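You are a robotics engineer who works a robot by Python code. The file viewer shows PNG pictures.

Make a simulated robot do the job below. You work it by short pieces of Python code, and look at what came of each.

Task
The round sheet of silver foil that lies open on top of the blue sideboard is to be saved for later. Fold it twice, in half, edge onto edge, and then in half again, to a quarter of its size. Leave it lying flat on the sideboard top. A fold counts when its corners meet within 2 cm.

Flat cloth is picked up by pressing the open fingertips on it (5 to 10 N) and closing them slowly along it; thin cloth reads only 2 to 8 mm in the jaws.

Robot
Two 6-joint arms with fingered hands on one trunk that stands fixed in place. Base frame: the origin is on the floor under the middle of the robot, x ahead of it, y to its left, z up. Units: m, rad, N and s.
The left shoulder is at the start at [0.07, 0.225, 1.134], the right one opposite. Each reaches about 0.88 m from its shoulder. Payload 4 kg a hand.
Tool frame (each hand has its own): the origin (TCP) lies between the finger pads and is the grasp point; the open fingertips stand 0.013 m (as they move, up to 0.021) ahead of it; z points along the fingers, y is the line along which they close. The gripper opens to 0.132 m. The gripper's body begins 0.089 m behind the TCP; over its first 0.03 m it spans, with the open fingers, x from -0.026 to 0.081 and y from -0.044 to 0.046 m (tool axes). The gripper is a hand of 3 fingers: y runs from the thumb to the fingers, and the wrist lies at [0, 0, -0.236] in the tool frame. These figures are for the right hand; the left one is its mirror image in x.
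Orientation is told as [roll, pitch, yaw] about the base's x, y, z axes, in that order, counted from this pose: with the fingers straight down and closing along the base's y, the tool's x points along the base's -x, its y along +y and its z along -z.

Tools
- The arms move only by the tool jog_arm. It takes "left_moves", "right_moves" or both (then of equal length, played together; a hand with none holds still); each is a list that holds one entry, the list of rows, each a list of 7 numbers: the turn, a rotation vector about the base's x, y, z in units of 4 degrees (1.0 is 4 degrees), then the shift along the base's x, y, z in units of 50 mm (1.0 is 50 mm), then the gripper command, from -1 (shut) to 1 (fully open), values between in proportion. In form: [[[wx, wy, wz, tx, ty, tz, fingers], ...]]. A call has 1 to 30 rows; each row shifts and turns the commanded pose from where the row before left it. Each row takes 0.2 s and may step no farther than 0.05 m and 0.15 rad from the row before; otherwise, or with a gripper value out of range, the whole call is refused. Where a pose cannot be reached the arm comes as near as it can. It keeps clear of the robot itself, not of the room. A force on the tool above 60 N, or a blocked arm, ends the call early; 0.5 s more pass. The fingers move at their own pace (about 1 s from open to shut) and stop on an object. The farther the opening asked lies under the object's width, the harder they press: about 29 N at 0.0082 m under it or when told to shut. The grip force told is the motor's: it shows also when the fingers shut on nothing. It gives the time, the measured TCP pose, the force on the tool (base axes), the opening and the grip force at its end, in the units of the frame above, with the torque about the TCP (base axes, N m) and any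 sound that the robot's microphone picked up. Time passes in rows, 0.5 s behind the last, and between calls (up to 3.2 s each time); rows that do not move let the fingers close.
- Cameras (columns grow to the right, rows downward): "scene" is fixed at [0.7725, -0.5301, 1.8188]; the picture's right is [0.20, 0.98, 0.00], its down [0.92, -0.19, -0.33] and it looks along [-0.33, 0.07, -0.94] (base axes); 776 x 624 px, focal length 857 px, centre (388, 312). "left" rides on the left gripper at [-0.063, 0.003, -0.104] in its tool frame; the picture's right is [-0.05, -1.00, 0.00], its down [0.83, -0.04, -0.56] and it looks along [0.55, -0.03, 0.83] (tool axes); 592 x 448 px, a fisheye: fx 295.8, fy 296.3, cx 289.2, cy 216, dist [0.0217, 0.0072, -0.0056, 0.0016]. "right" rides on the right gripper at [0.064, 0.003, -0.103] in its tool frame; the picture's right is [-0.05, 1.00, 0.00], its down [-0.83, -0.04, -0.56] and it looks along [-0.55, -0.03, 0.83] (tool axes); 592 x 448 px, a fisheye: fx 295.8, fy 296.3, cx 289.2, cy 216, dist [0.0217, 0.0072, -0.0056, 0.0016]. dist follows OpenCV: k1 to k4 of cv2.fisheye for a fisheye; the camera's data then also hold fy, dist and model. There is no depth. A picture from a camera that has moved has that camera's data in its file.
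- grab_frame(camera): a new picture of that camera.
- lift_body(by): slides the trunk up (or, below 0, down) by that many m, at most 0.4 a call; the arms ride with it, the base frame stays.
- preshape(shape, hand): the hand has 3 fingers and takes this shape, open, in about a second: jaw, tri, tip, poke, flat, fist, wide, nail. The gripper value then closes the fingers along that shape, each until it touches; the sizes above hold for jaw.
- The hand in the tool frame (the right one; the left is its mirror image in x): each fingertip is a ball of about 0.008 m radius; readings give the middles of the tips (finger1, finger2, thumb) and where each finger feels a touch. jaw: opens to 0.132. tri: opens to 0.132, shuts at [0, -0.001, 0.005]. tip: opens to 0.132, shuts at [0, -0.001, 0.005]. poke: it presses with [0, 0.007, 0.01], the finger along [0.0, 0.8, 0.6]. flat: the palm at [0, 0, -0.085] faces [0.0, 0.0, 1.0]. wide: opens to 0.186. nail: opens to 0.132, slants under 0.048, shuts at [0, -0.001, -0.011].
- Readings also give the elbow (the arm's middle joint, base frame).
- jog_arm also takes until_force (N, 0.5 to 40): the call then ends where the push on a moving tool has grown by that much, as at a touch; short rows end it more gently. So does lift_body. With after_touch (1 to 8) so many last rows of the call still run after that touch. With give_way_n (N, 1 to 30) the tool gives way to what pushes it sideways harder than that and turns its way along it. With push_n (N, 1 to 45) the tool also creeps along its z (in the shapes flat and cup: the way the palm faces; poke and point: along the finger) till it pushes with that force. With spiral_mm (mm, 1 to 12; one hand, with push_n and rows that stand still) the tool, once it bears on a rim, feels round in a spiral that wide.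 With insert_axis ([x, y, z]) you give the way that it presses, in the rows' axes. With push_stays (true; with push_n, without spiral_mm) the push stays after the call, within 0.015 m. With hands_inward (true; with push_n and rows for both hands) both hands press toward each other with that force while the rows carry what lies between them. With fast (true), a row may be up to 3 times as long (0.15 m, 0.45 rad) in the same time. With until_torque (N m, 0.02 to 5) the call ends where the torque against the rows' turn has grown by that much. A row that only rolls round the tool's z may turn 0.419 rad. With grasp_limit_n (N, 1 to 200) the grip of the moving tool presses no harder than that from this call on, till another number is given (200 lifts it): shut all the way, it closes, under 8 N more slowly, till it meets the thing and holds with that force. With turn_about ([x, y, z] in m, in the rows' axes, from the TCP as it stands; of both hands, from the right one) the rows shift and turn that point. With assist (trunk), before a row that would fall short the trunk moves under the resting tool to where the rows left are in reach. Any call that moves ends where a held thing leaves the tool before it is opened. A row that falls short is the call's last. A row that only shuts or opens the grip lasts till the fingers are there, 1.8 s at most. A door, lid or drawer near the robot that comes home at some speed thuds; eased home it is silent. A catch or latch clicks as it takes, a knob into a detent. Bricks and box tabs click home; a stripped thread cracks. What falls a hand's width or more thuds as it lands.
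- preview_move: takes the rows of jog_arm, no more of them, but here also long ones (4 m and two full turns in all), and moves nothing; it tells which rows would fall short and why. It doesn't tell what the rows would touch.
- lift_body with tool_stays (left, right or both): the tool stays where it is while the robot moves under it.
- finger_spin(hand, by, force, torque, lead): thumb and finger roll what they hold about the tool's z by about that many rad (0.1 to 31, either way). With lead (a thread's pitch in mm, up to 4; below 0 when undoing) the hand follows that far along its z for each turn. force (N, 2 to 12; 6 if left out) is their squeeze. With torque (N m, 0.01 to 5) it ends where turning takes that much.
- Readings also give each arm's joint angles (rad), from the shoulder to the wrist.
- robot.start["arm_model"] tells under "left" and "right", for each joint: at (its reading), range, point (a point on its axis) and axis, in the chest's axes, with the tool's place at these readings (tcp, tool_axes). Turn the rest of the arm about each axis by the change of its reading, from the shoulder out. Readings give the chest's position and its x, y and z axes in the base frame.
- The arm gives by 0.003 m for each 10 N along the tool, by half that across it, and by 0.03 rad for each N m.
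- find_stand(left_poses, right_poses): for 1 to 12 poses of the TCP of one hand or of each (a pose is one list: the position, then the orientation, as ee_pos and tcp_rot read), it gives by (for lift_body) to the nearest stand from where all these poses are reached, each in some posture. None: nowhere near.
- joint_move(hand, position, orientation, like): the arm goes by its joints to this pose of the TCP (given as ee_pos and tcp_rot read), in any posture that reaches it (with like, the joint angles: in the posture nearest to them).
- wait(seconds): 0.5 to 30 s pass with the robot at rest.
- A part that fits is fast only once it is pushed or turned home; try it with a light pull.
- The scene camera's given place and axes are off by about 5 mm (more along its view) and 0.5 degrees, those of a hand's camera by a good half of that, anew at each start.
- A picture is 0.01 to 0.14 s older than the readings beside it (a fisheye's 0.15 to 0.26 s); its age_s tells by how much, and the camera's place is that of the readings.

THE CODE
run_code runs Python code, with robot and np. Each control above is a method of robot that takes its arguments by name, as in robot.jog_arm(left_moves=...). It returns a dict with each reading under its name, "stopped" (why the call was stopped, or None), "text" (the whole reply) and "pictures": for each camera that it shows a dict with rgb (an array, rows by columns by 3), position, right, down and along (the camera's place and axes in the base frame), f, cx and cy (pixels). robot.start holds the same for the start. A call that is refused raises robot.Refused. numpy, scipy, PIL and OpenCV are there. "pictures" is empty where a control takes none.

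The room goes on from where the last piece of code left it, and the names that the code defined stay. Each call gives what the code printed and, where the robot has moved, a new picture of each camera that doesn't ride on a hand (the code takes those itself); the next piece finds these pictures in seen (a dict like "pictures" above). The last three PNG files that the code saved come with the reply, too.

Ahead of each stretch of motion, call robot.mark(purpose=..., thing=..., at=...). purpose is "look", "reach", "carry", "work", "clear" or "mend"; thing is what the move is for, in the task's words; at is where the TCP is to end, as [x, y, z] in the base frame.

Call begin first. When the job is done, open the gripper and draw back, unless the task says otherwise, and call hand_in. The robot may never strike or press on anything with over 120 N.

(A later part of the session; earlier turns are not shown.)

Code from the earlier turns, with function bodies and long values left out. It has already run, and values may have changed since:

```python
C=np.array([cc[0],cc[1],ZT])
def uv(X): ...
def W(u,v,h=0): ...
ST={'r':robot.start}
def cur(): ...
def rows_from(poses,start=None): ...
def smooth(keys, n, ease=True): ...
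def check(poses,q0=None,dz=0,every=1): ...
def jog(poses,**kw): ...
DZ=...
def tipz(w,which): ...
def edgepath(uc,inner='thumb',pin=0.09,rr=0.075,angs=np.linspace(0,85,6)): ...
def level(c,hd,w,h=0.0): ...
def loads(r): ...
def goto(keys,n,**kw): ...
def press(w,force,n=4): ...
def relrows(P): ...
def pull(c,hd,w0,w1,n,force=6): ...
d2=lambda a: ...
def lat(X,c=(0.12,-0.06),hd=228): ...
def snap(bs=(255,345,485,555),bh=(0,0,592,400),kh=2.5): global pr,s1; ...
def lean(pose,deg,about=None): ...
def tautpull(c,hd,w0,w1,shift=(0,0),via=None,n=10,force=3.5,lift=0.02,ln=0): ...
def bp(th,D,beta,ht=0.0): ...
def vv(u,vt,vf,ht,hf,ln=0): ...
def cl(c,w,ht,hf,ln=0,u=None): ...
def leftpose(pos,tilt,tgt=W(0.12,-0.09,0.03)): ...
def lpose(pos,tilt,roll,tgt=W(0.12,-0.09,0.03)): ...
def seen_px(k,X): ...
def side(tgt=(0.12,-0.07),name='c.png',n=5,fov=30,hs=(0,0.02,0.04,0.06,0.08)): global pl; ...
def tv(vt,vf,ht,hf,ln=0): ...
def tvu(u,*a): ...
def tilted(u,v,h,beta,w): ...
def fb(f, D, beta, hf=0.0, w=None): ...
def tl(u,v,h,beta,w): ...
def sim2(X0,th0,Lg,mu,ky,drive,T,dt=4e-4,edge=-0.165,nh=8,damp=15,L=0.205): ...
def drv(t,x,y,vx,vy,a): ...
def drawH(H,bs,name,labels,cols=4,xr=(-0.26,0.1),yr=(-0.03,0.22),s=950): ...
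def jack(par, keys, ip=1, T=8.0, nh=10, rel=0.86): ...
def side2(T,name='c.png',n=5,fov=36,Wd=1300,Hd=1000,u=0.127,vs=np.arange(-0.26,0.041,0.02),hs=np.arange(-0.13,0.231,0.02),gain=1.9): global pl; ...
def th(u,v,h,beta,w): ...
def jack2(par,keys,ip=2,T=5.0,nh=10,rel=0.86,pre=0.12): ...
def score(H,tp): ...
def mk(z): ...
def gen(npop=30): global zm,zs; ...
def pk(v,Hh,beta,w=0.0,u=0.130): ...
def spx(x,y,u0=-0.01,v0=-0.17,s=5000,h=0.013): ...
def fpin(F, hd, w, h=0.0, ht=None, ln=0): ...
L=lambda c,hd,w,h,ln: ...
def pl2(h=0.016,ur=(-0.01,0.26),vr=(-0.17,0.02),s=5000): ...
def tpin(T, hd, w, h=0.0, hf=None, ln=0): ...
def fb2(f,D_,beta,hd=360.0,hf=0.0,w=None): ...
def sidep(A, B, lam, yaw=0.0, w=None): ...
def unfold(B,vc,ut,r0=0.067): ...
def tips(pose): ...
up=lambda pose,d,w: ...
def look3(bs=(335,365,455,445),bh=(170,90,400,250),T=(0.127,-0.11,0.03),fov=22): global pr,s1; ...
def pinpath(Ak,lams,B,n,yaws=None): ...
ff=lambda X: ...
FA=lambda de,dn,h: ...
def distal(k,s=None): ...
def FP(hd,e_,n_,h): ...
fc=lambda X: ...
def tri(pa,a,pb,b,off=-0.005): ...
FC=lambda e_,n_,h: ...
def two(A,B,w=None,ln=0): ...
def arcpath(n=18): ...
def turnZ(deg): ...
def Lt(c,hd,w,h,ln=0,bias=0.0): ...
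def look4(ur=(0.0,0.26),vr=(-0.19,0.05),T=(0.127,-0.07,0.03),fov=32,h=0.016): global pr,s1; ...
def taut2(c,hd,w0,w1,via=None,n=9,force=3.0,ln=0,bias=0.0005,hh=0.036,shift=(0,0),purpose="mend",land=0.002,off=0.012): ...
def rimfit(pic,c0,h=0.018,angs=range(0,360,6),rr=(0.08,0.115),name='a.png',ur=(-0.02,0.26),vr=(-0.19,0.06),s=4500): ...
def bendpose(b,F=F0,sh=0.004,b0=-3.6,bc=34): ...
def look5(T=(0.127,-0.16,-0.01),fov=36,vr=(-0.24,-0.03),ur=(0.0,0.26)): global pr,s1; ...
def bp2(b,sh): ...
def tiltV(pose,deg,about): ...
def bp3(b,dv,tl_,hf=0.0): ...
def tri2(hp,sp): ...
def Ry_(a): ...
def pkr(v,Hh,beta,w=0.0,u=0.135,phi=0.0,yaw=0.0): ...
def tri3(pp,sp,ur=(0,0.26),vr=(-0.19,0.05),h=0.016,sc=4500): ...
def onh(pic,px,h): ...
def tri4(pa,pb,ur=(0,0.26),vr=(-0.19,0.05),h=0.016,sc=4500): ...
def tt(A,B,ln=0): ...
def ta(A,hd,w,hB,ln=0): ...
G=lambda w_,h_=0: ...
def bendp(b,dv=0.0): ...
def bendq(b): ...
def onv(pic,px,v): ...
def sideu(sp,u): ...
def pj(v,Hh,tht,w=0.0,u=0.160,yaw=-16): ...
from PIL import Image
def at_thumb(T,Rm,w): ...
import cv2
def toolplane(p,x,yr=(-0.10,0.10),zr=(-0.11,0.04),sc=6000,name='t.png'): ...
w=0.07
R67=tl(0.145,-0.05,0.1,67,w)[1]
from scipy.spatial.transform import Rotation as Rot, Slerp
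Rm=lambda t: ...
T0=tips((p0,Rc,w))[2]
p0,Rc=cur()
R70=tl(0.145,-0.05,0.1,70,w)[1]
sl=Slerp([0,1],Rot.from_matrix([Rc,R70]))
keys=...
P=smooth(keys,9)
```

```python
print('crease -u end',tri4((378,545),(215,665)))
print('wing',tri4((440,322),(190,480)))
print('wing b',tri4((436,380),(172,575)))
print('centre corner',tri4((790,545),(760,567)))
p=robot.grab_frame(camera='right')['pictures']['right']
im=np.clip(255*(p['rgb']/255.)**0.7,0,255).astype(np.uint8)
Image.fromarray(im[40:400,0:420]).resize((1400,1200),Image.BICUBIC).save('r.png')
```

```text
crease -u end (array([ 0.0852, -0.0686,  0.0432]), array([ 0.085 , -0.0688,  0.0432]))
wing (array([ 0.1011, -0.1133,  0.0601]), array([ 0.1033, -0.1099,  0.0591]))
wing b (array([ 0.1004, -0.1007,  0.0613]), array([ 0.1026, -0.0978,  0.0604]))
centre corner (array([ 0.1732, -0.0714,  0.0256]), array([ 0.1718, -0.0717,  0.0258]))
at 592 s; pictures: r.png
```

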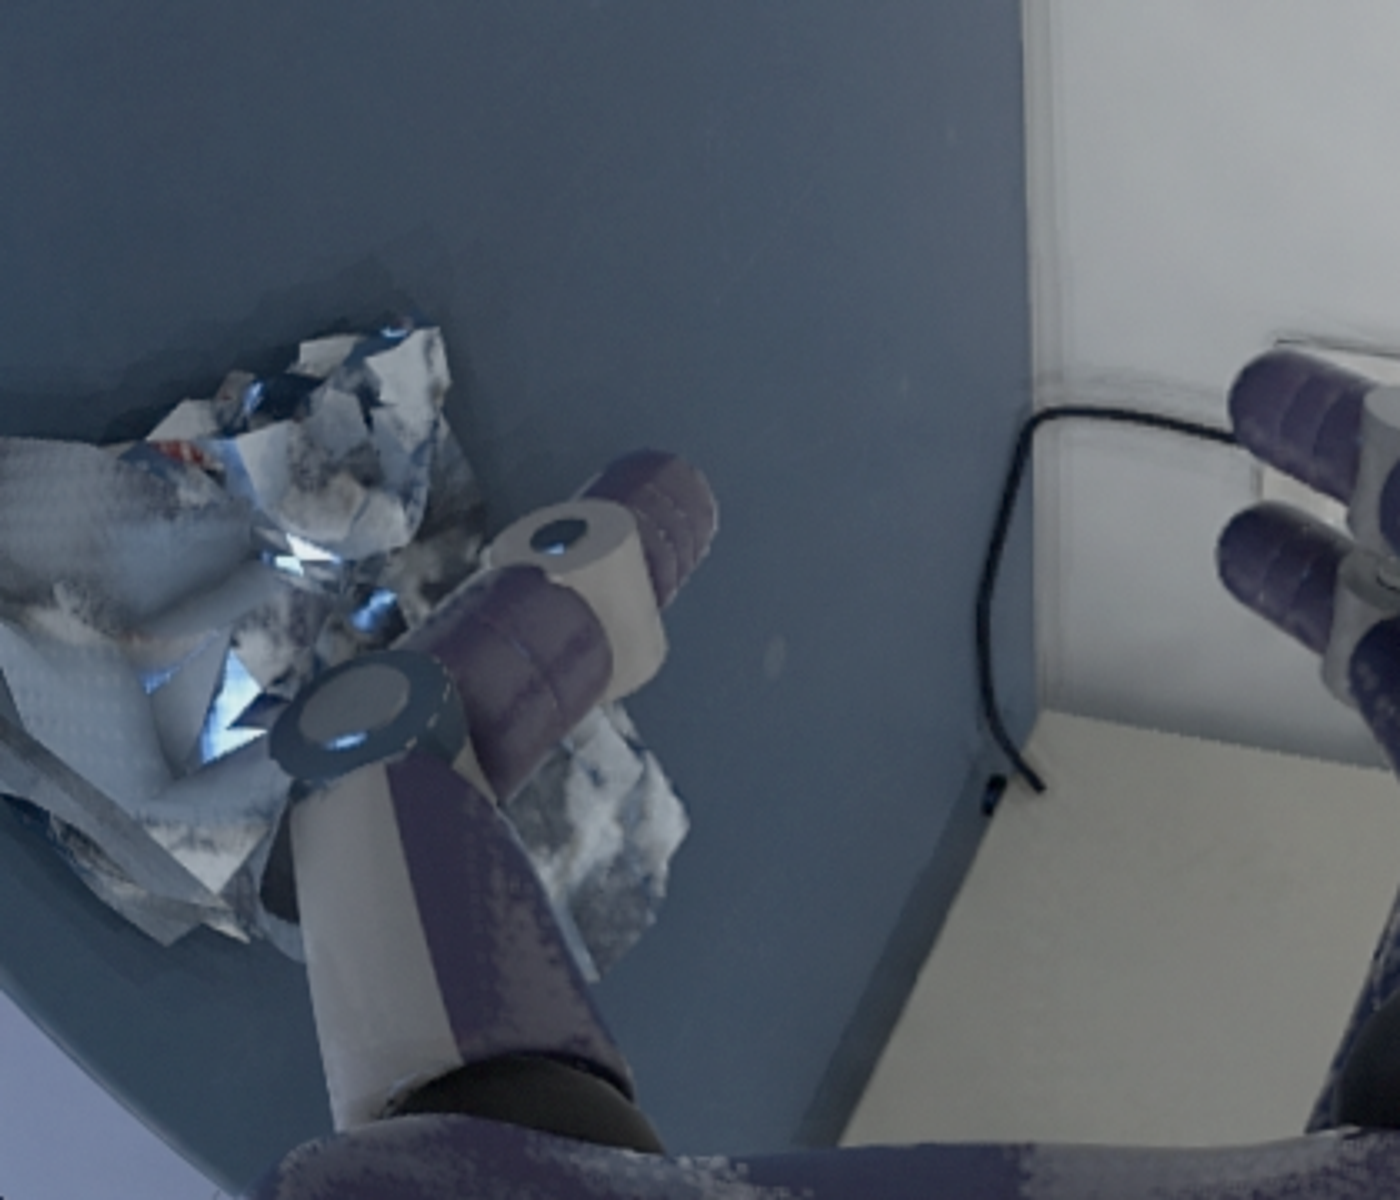

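```python
p0,Rc=cur()
def Rb(b): return tl(0.145,-0.05,0.1,b,0.07)[1]
def at_f(T,Rm,w):
    t=tips((np.zeros(3)+C,Rm,w));t=(t[0]+t[1])/2
    return (W(*(np.array(T)-t)),Rm,w)
keys=[(p0,Rc,0.07),
 at_thumb((0.143,-0.063,0.085),Rb(68),0.07),
 at_thumb((0.140,-0.085,0.106),Rb(62),0.085),
 at_thumb((0.132,-0.150,0.100),Rb(54),0.12),
 at_thumb((0.123,-0.196,0.048),Rb(47),0.16),
 at_f((0.116,-0.056,0.108),Rb(43),0.186)]
P=smooth(keys,20)
for q in P: 
    t=tips(q);print(t[2],(t[0]+t[1])/2,round(q[2],3))
check(P,dz=DZ,every=3)
print(robot.preview_move(right_moves=[rows_from(P)])['text'])
check([at_f((0.116,-0.066,0.02),Rb(43),0.186),at_f((0.16,-0.066,0.02),Rb(43),0.186)],dz=DZ)
print(uv(np.array([0.5672,-0.3636,0.9295])))
```

```text
[ 0.1432 -0.0653  0.0574] [ 0.1432  -0.0332   0.13935] 0.07
[ 0.1432 -0.0635  0.066 ] [ 0.1432  -0.03075  0.1477 ] 0.07
[ 0.1431 -0.0629  0.0758] [ 0.1431 -0.0293  0.1572] 0.07
[ 0.143  -0.0635  0.0862] [ 0.143  -0.0285  0.1679] 0.071
[ 0.142  -0.071   0.0975] [ 0.142  -0.0297  0.1832] 0.077
[ 0.1403 -0.0832  0.1058] [ 0.1403 -0.0347  0.1955] 0.084
[ 0.1384 -0.0997  0.105 ] [ 0.1384 -0.0425  0.2012] 0.094
[ 0.136  -0.1223  0.1033] [ 0.136  -0.0552  0.206 ] 0.105
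[ 0.1332 -0.1439  0.101 ] [ 0.1332 -0.0659  0.2097] 0.116
[ 0.1298 -0.1589  0.0948] [ 0.1298 -0.0695  0.2097] 0.128
[ 0.1262 -0.1744  0.0789] [ 0.1262 -0.0732  0.1998] 0.14
[ 0.1237 -0.1882  0.0598] [ 0.1237 -0.0746  0.1856] 0.152
[ 0.123  -0.197   0.0442] [ 0.123  -0.0727  0.1735] 0.161
[ 0.1227 -0.2002  0.0307] [ 0.1227 -0.071   0.1616] 0.166
[ 0.1219 -0.2028  0.0179] [ 0.1219 -0.0689  0.1502] 0.17
[ 0.1209 -0.2047  0.0061] [ 0.1209 -0.0664  0.1397] 0.174
[ 0.1197 -0.2061 -0.0046] [ 0.1197 -0.0638  0.13  ] 0.178
[ 0.1185 -0.2069 -0.0141] [ 0.1185 -0.061   0.1215] 0.181
[ 0.1172 -0.2073 -0.0222] [ 0.1172 -0.0584  0.1141] 0.184
[ 0.116  -0.2074 -0.0288] [ 0.116 -0.056  0.108] 0.186
0 [ 0.1432 -0.0533  0.0999] [ 2.46  0.59  2.04  0.54  1.14 -0.57] err 0.0 0.0 elb [-0.02 -0.34  0.45] wr [ 0.14 -0.27  0.18] oven 0.255
3 [ 0.143  -0.05    0.1287] [ 2.57  0.62  2.04  0.62  1.07 -0.7 ] err 0.0 0.0 elb [-0.04 -0.35  0.46] wr [ 0.14 -0.27  0.22] oven 0.255
6 [ 0.1384 -0.0748  0.1552] [ 2.75  0.65  2.1   0.84  0.98 -0.92] err 0.0 0.0 elb [-0.08 -0.38  0.49] wr [ 0.14 -0.28  0.27] oven 0.266
9 [ 0.1298 -0.1176  0.1548] [ 2.88  0.68  2.19  1.02  0.98 -1.06] err 0.0 0.0 elb [-0.1  -0.39  0.5 ] wr [ 0.13 -0.31  0.3 ] oven 0.265
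12 [ 0.123  -0.1317  0.1059] [ 2.81  0.75  2.21  1.02  0.96 -1.06] err 0.0 0.0 elb [-0.11 -0.38  0.47] wr [ 0.12 -0.3   0.27] oven 0.252
15 [ 0.1209 -0.1292  0.0664] [ 2.7   0.76  2.18  0.95  0.93 -0.99] err 0.0 0.0 elb [-0.1  -0.36  0.46] wr [ 0.12 -0.3   0.23] oven 0.236
18 [ 0.1172 -0.1239  0.0365] [ 2.62  0.78  2.14  0.89  0.9  -0.95] err 0.0 0.0 elb [-0.09 -0.35  0.44] wr [ 0.12 -0.29  0.21] oven 0.222
19 [ 0.116  -0.1221  0.0293] [ 2.6   0.79  2.13  0.88  0.89 -0.95] err 0.0 0.0 elb [-0.09 -0.34  0.44] wr [ 0.12 -0.28  0.2 ] oven 0.218
every row is in reach
right fingertips at the last pose, as now bent (base frame): [[0.571, -0.484, 0.845], [0.554, -0.501, 0.846], [0.518, -0.447, 0.787]]
0 [ 0.116  -0.1321 -0.0587] [ 2.28  0.65  2.07  0.63  0.85 -0.55] err 0.0 0.0 elb [-0.02 -0.32  0.4 ] wr [ 0.12 -0.29  0.11] oven 0.225
1 [ 0.16   -0.1321 -0.0587] [ 2.22  0.42  1.99  0.75  0.75 -0.43] err 0.0 0.0 elb [ 0.06 -0.34  0.41] wr [ 0.16 -0.29  0.11] oven 0.287
[[ 0.21   -0.1749  0.1395]]
at 592 s; pictures: scene
```

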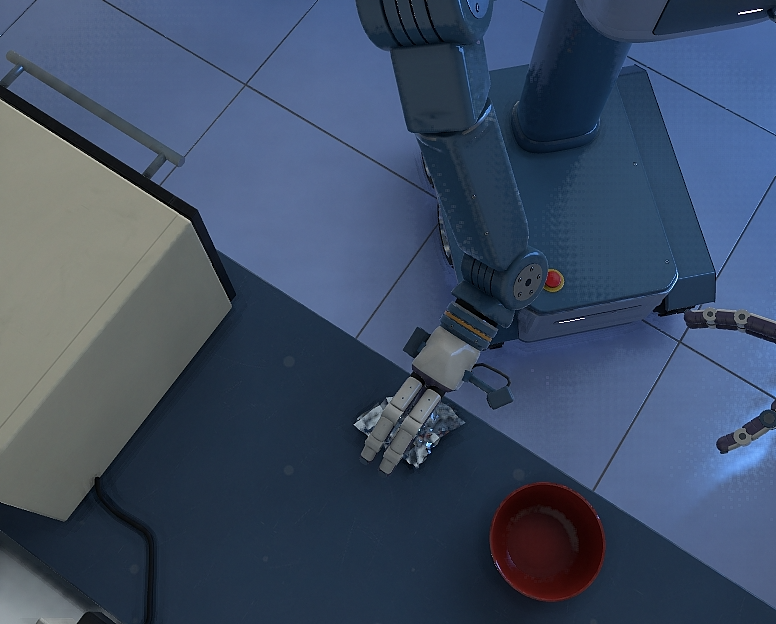

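```python
robot.mark(purpose='reach',thing='silver foil, flap of the second fold',at=list(map(float,P[-1][0])))
r=jog(P+[P[-1]])
ST['w']=0.186
look4()
```

```text
t 596.7 stop None uvh [ 0.116  -0.122   0.0305] rpy [  43.1    0.  -135.3] F(uvz) [-0.3  1.7 -0.1] T [0.0, 0.01, 0.0] w 0.1858 gf 0.0
  tips [[0.0119, 0.1031, -0.013], [-0.0114, 0.1016, -0.0127], [0.0, -0.1022, -0.0161]] q [2.604, 0.789, 0.0, 2.133, 0.881, 0.895, -0.953] elbow [-0.1063 -0.363   0.4451] chest [0.0198, -0.0008, 1.0542]
   {"right joints allow a turn about the tool's z of": [3.84, -2.094]}
at 597 s; pictures: scene, a.png, b.png, c.png
```

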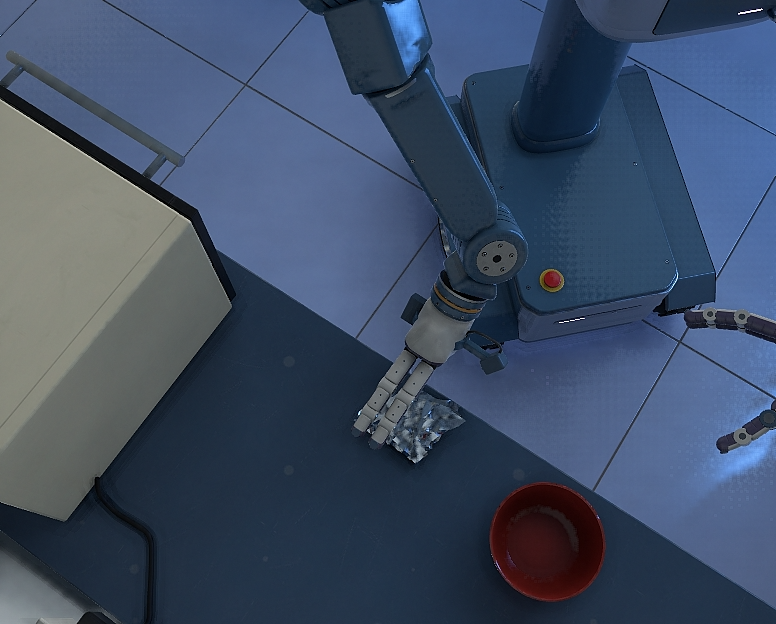

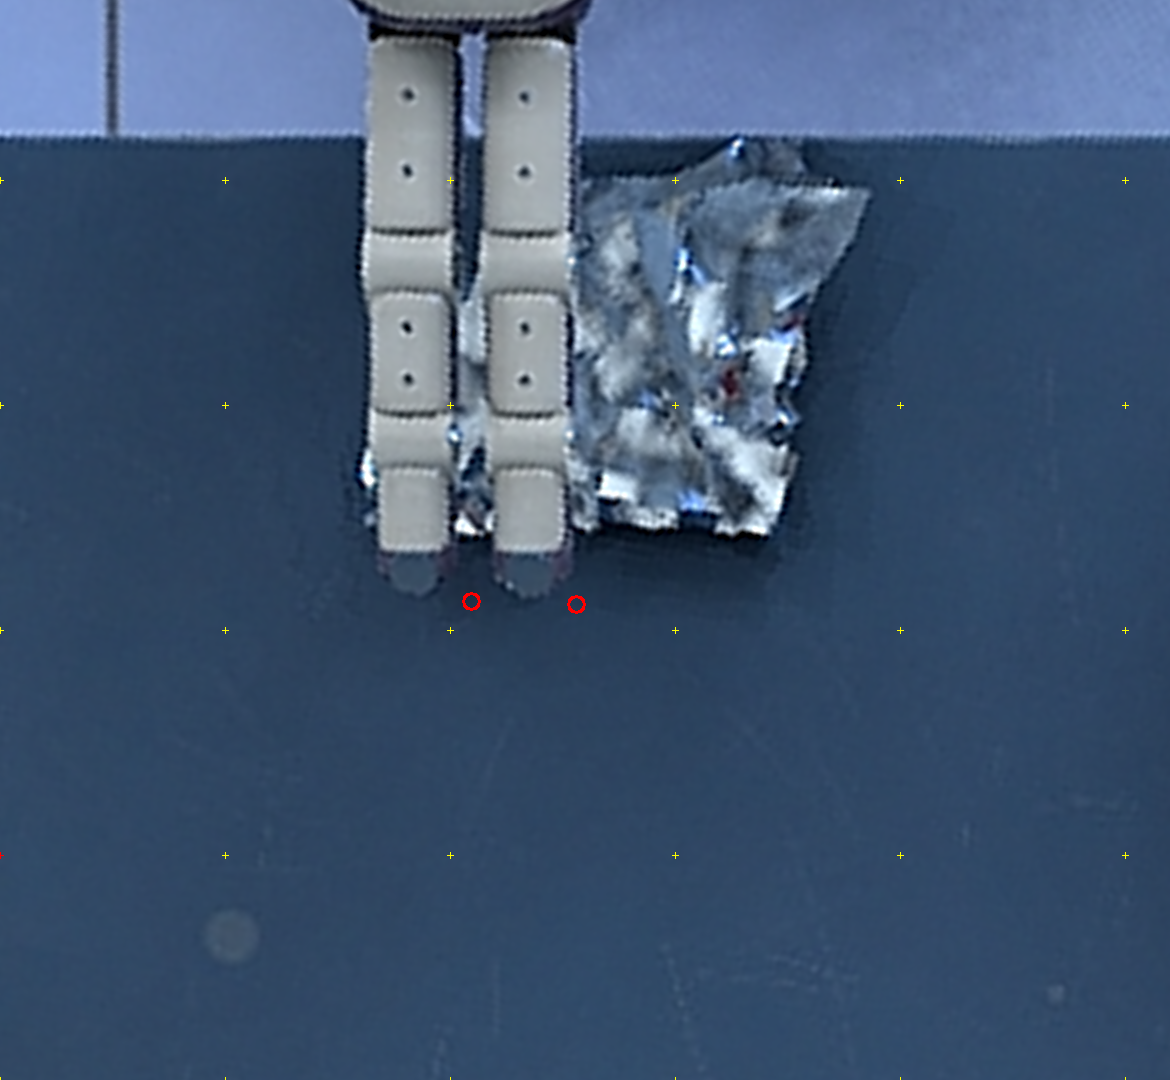

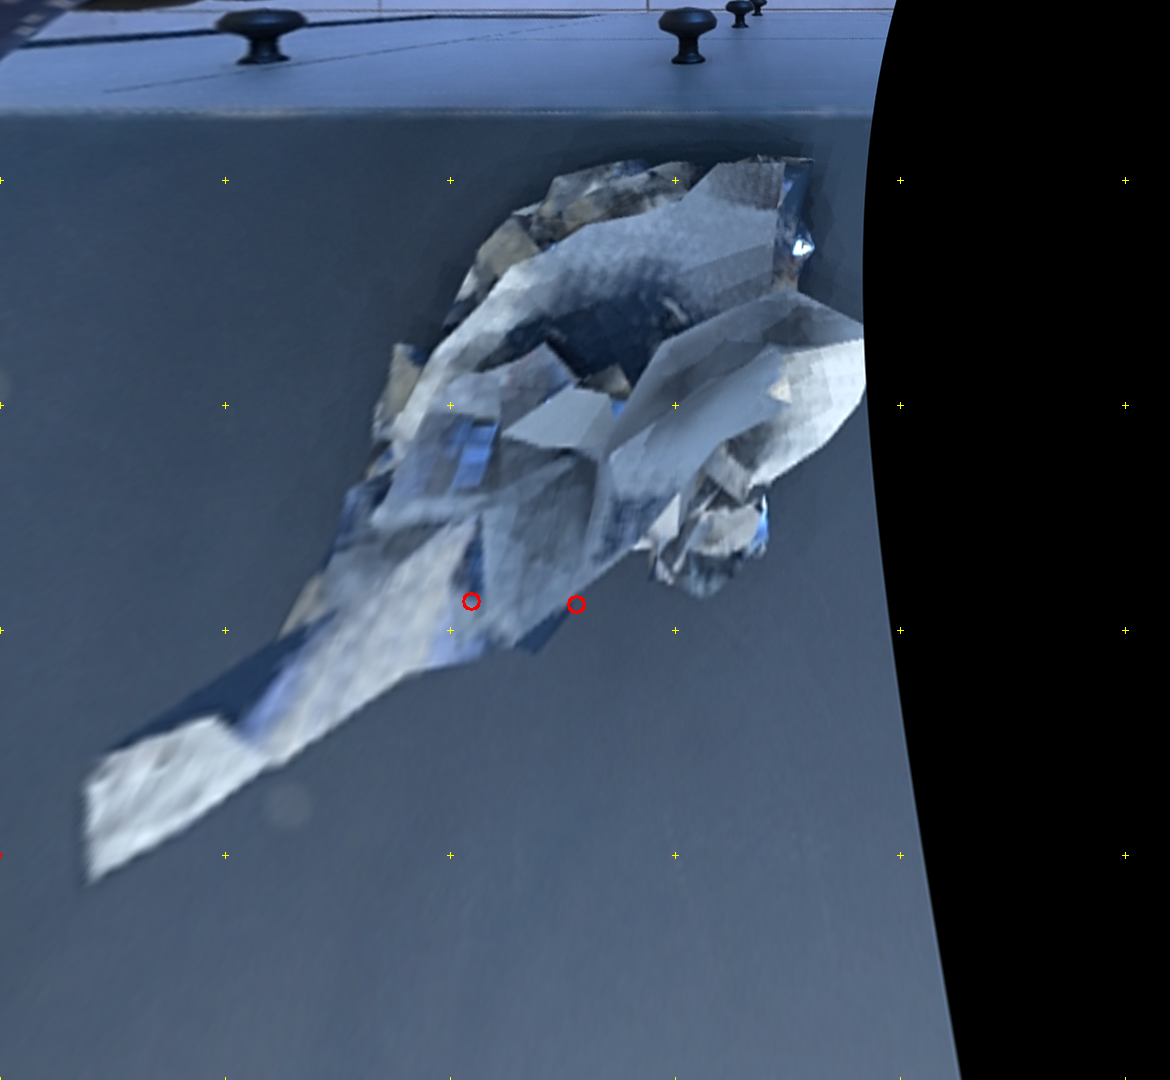

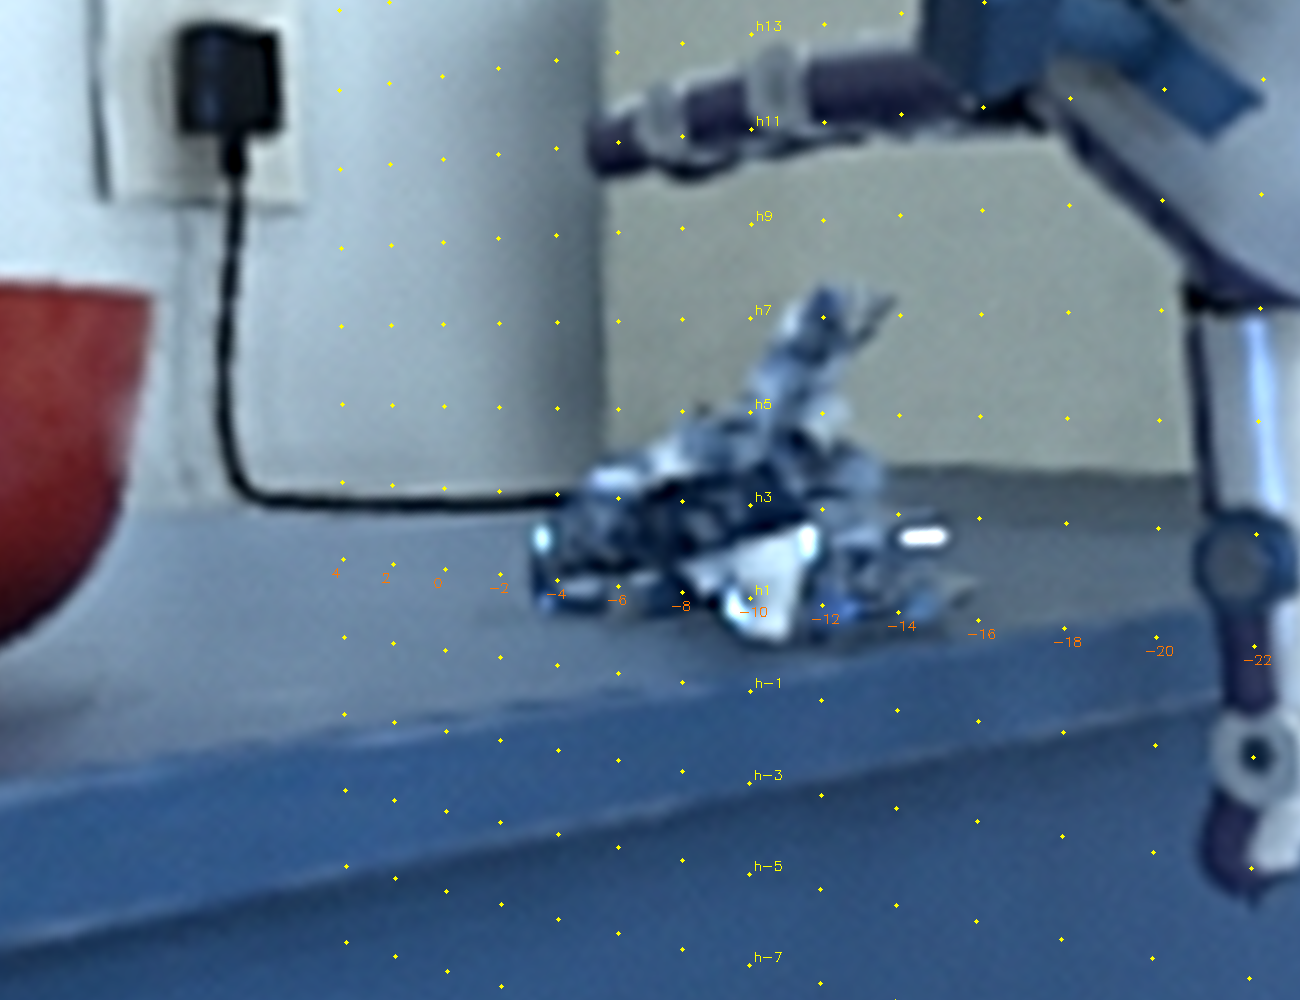

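```python
p=robot.grab_frame(camera='right')['pictures']['right']
toolplane(p,0.022,yr=(-0.02,0.13),zr=(-0.11,0.02),sc=8000,name='t.png')
im=np.clip(255*(p['rgb']/255.)**0.7,0,255).astype(np.uint8)
Image.fromarray(im).resize((1480,1120),Image.BICUBIC).save('r.png')
```

```text
at 597 s; pictures: t.png, r.png
```

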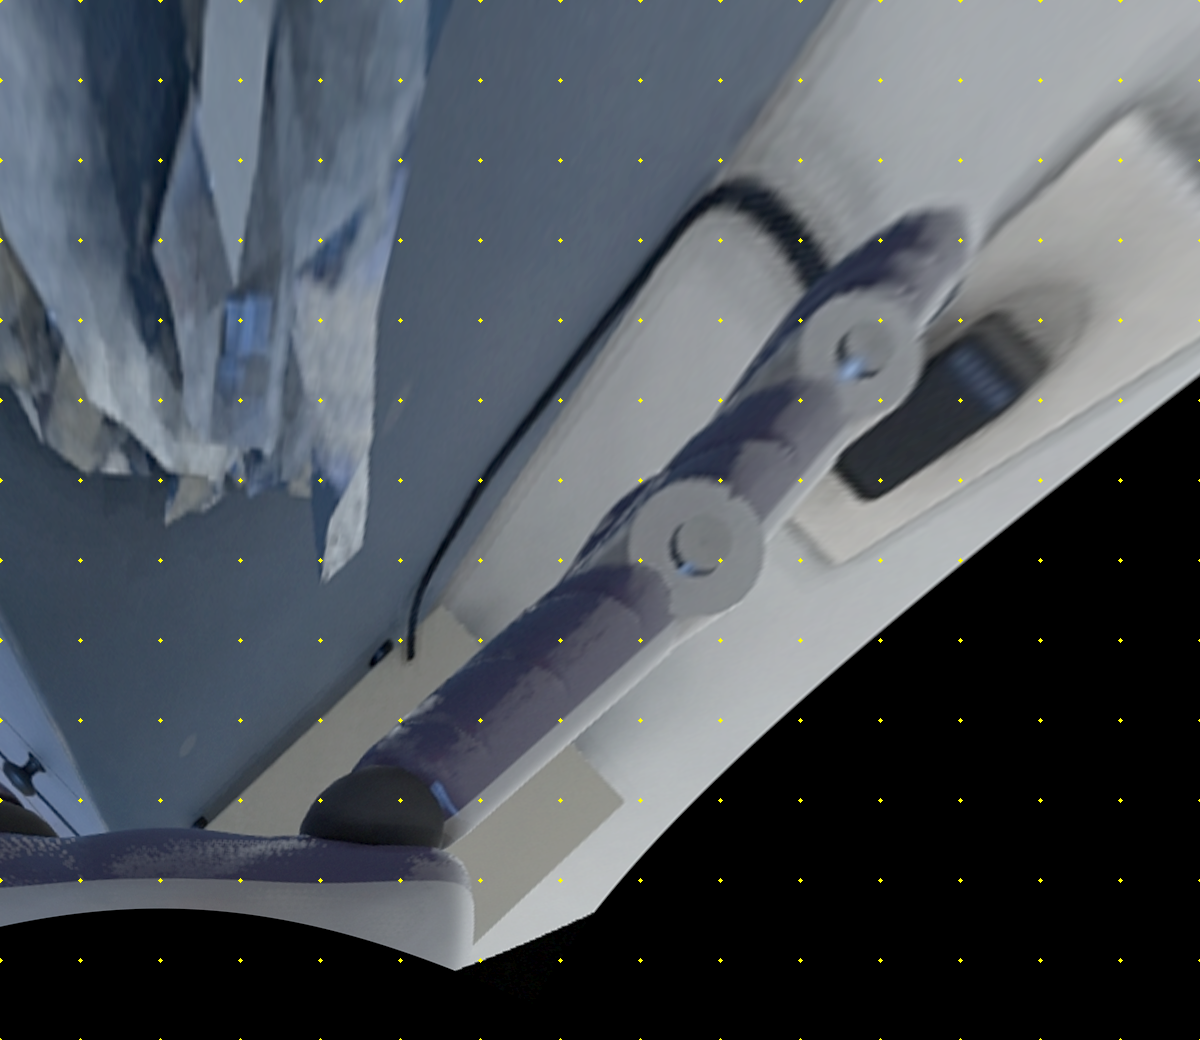

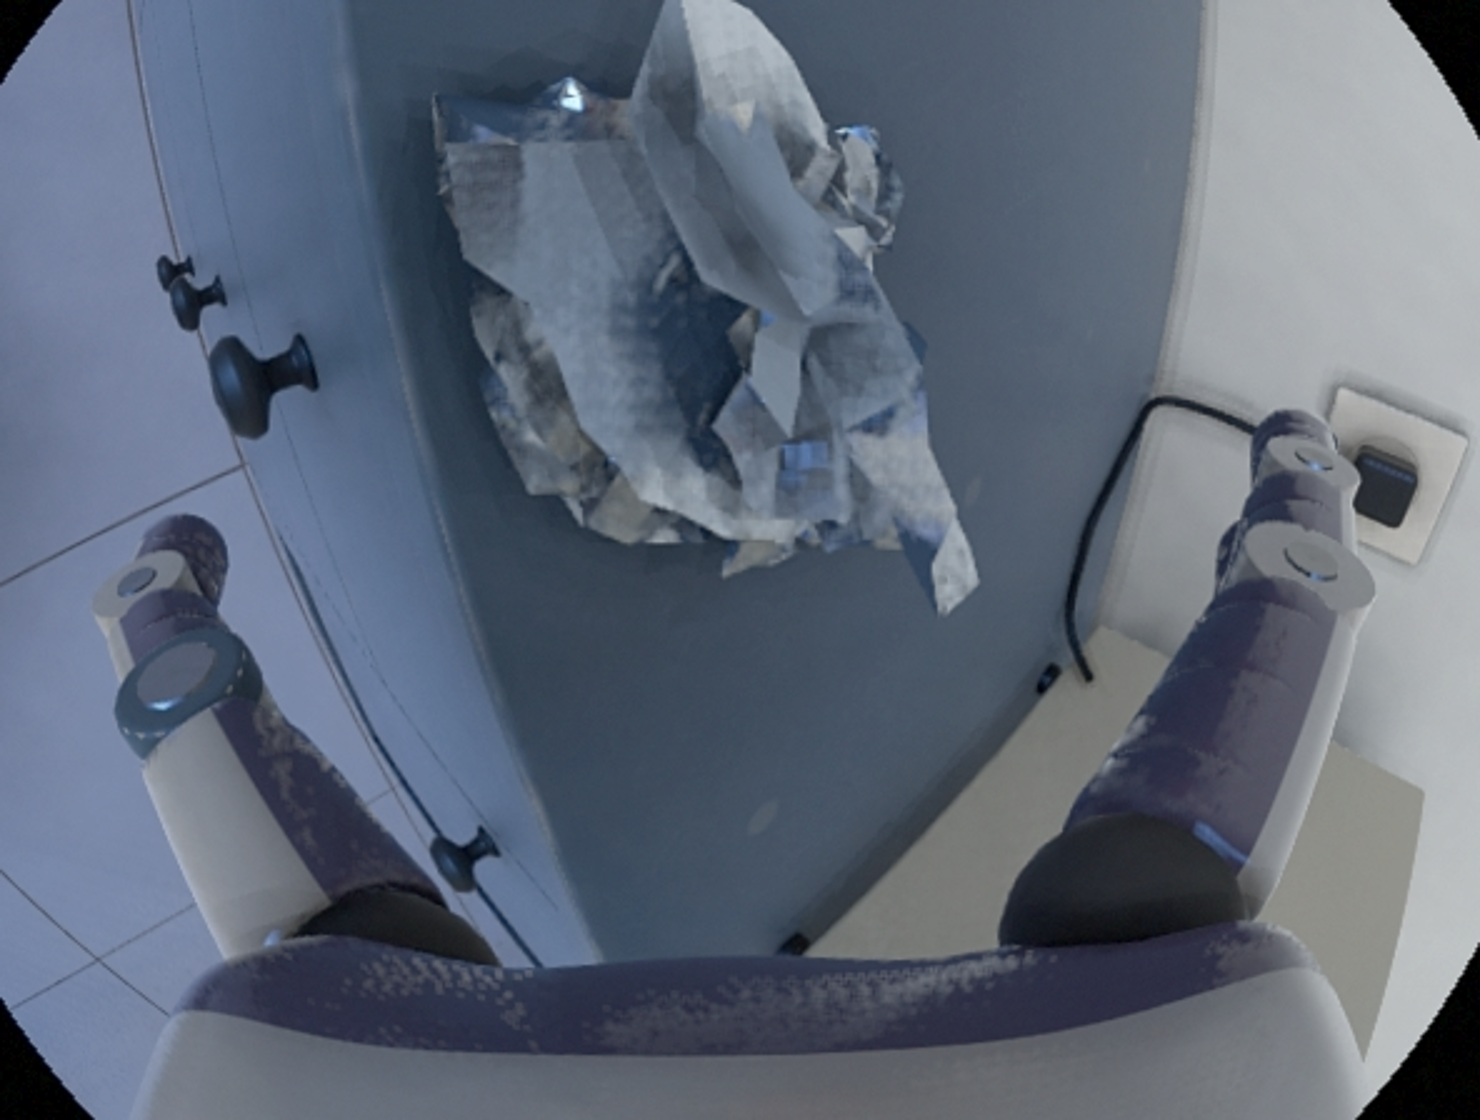

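```python
print(tri2((377,245),(893,298)))
print(tri2((391,231),(825,290)))
print(tri2((391,231),(860,290)))
print('lower corner',tri2((174,38),(785,640)), onh(p,(174,38),0.011))
print('upper corner',tri4((868,190),(870,335)))
```

```text
(array([ 0.1219, -0.1313,  0.0748]), array([ 0.1205, -0.1331,  0.0738]))
(array([ 0.1203, -0.1206,  0.0734]), array([ 0.1232, -0.1172,  0.0758]))
(array([ 0.125 , -0.1266,  0.0762]), array([ 0.1243, -0.1275,  0.0755]))
lower corner (array([ 0.1807, -0.1523,  0.0112]), array([ 0.179 , -0.1545,  0.0102])) [[ 0.1853 -0.1502  0.011 ]]
upper corner (array([ 0.1915, -0.1441,  0.0486]), array([ 0.1869, -0.143 ,  0.0486]))
at 597 s; pictures: none, as the robot has not moved
```

```python
p0,Rc=cur()
w=0.186
keys=[(p0,Rc,w),
 at_f((0.115,-0.059,0.082),Rb(45),w),
 at_f((0.114,-0.065,0.058),Rb(46),w),
 at_f((0.114,-0.069,0.038),Rb(46),w)]
P=smooth(keys,10)+[at_f((0.114,-0.0695,h),Rb(46),w) for h in np.arange(0.035,0.0175,-0.002)]
check(P,dz=DZ,every=6)
robot.mark(purpose='work',thing='silver foil, pressing the second fold flat',at=list(map(float,P[-1][0])))
r=jog(P,until_force=6)
print(tips(cur()+(w,)))
look4()
```

```text
0 [ 0.1159 -0.1219  0.0258] [ 2.58  0.78  2.13  0.86  0.89 -0.92] err 0.0 0.0 elb [-0.09 -0.34  0.44] wr [ 0.12 -0.28  0.2 ] oven 0.218
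6 [ 0.114  -0.1271 -0.0253] [ 2.38  0.71  2.12  0.65  0.92 -0.63] err 0.0 0.0 elb [-0.04 -0.32  0.42] wr [ 0.11 -0.3   0.14] oven 0.22
12 [ 0.114  -0.1314 -0.051 ] [ 2.28  0.66  2.1   0.59  0.92 -0.52] err 0.0 0.0 elb [-0.02 -0.32  0.4 ] wr [ 0.11 -0.3   0.11] oven 0.225
18 [ 0.114  -0.1314 -0.063 ] [ 2.24  0.63  2.08  0.56  0.91 -0.47] err 0.0 0.0 elb [-0.01 -0.31  0.4 ] wr [ 0.11 -0.3   0.1 ] oven 0.227
t 602.0 stop None uvh [ 0.1139 -0.1316 -0.0636] rpy [  45.6   -0.1 -135.4] F(uvz) [0.6 0.3 0. ] T [-0.06, -0.01, 0.03] w 0.1858 gf 0.1
  tips [[0.0126, 0.1033, -0.0138], [-0.0115, 0.103, -0.0121], [0.0, -0.1022, -0.0161]] q [2.243, 0.635, 0.0, 2.072, 0.571, 0.904, -0.476] elbow [-0.0257 -0.3287  0.4031] chest [0.0197, -0.0007, 1.0542]
   {"right joints allow a turn about the tool's z of": [3.491, -2.443]}
[array([ 0.126 , -0.0692,  0.018 ]), array([ 0.102 , -0.0692,  0.018 ]), array([ 0.1138, -0.2142, -0.1255])]
at 602 s; pictures: scene, a.png, b.png, c.png
```

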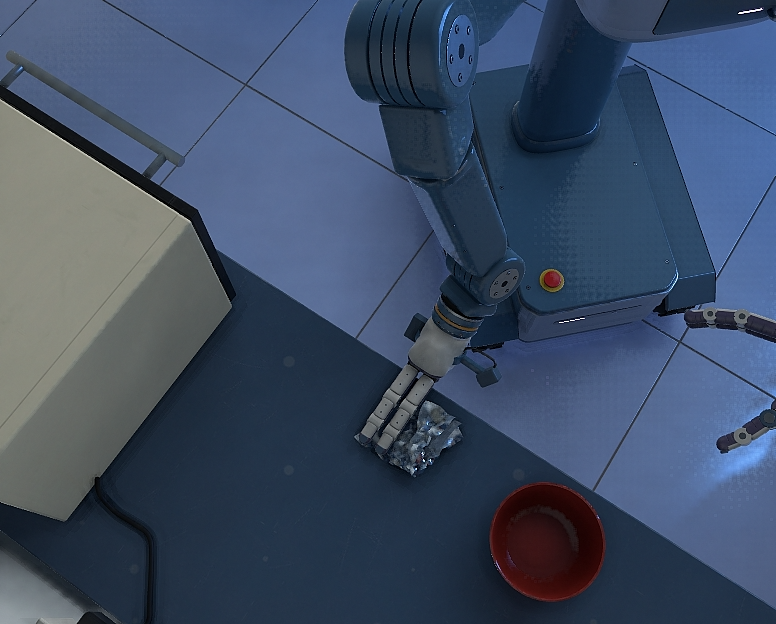

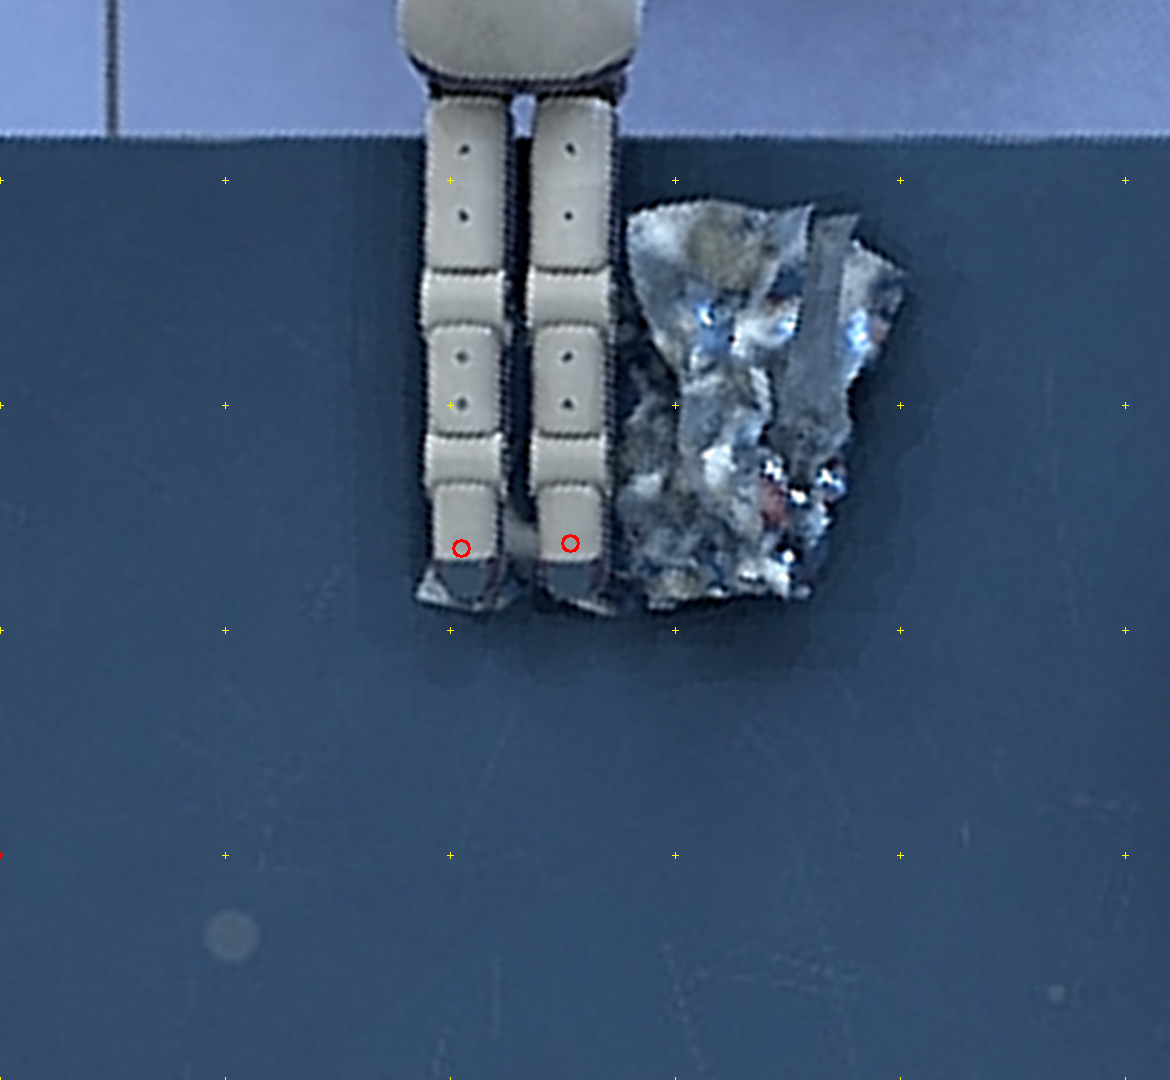

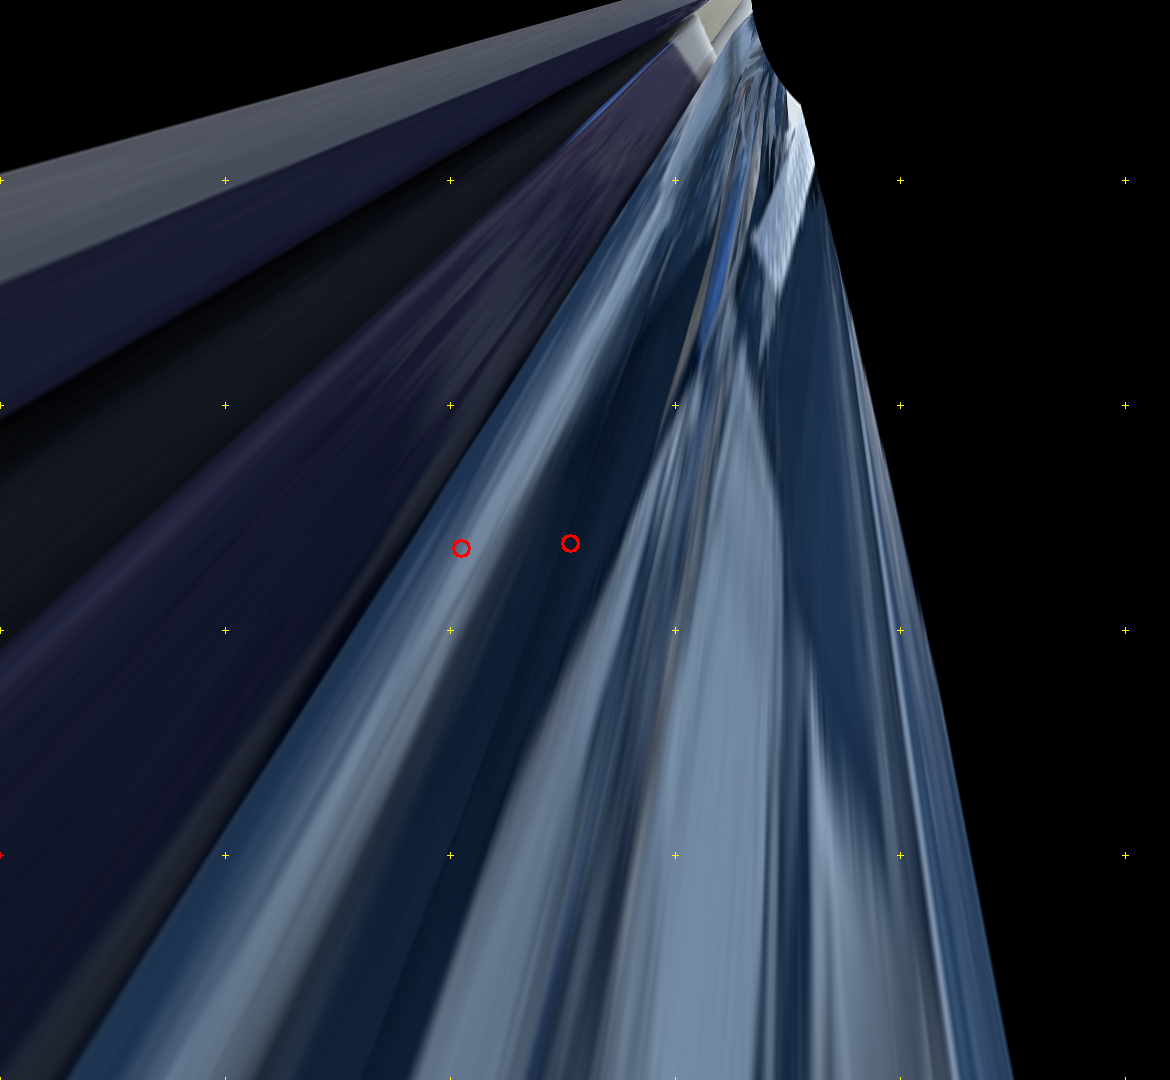

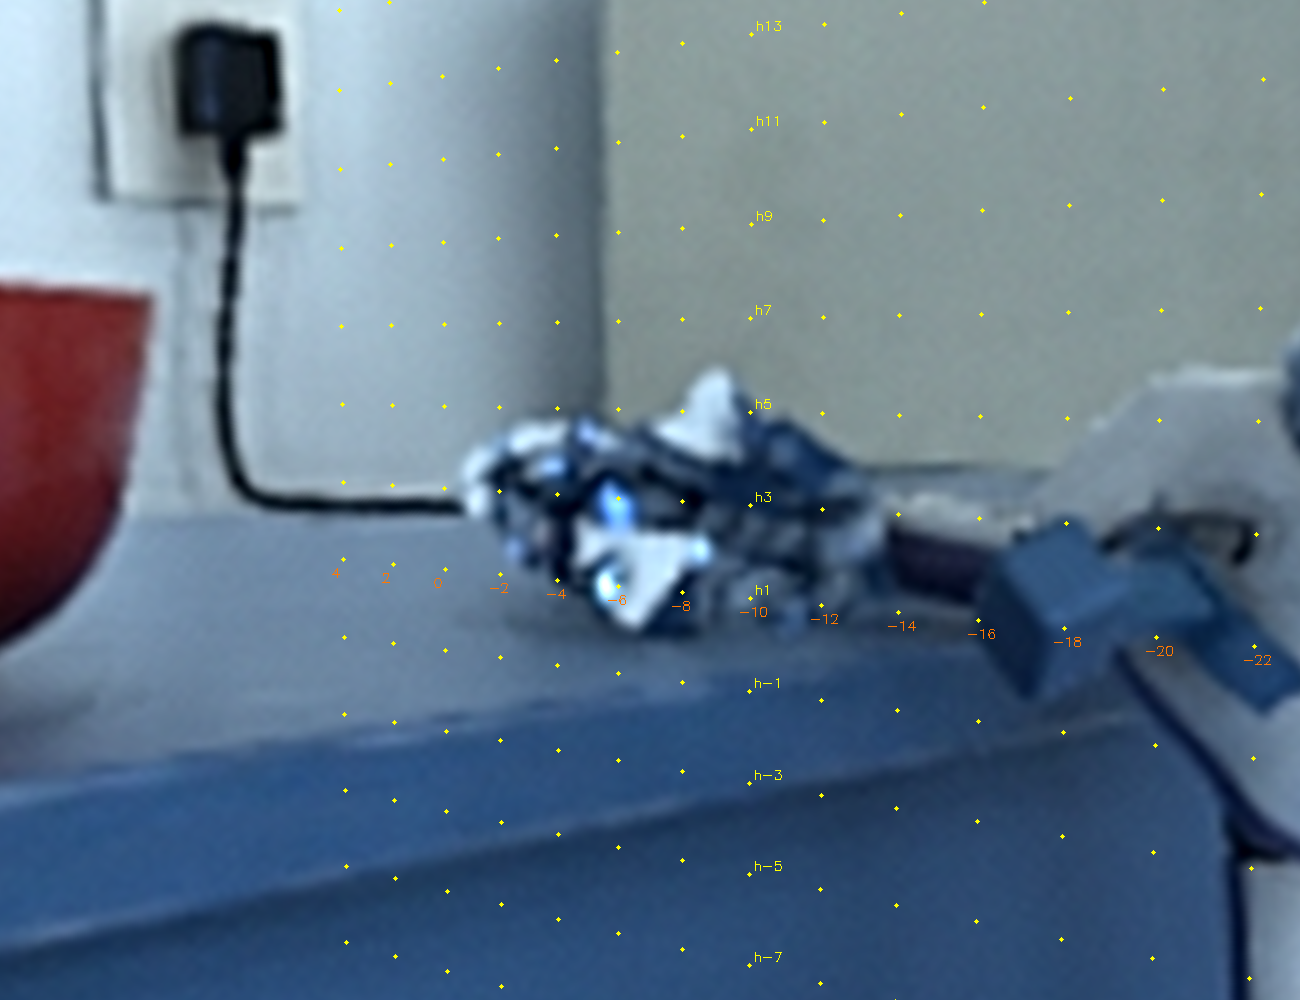

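```python
p=robot.grab_frame(camera='right')['pictures']['right']
im=np.clip(255*(p['rgb']/255.)**0.7,0,255).astype(np.uint8)
Image.fromarray(im).resize((1480,1120),Image.BICUBIC).save('r.png')
def virt(p,T,fov=60,Wd=1300,Hd=900,name='v.png',gam=0.7):
    c0=np.array(p['position']);a=W(*T)-c0;a/=np.linalg.norm(a);rt=np.cross(a,[0,0,1.]);rt/=np.linalg.norm(rt);dn=np.cross(a,rt)
    f=Wd/2/np.tan(np.radians(fov/2))
    X,Y=np.meshgrid(np.arange(Wd)-Wd/2,np.arange(Hd)-Hd/2)
    d=(a[None,None]*f+X[...,None]*rt+Y[...,None]*dn).reshape(-1,3)
    c=np.stack([d@np.array(p['right']),d@np.array(p['down']),d@np.array(p['along'])],-1)
    rr=np.hypot(c[:,0],c[:,1]);t=np.arctan2(rr,c[:,2]);k=[0.0217,0.0072,-0.0056,0.0016]
    td=t*(1+k[0]*t**2+k[1]*t**4+k[2]*t**6+k[3]*t**8)
    mx=(289.2+295.8*td*c[:,0]/rr).reshape(X.shape).astype(np.float32);my=(216+296.3*td*c[:,1]/rr).reshape(X.shape).astype(np.float32)
    im=cv2.remap(p['rgb'],mx,my,cv2.INTER_CUBIC)
    im=np.clip(255*(im/255.)**gam,0,255).astype(np.uint8)
    Image.fromarray(im).save(name)
    return dict(c0=c0,a=a,rt=rt,dn=dn,f=f,Wd=Wd,Hd=Hd)
vc=virt(p,(0.145,-0.11,0.025),fov=75)
print(uv(vc['c0']))
```

```text
[[ 0.1798 -0.203   0.0114]]
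at 602 s; pictures: r.png, v.png
```

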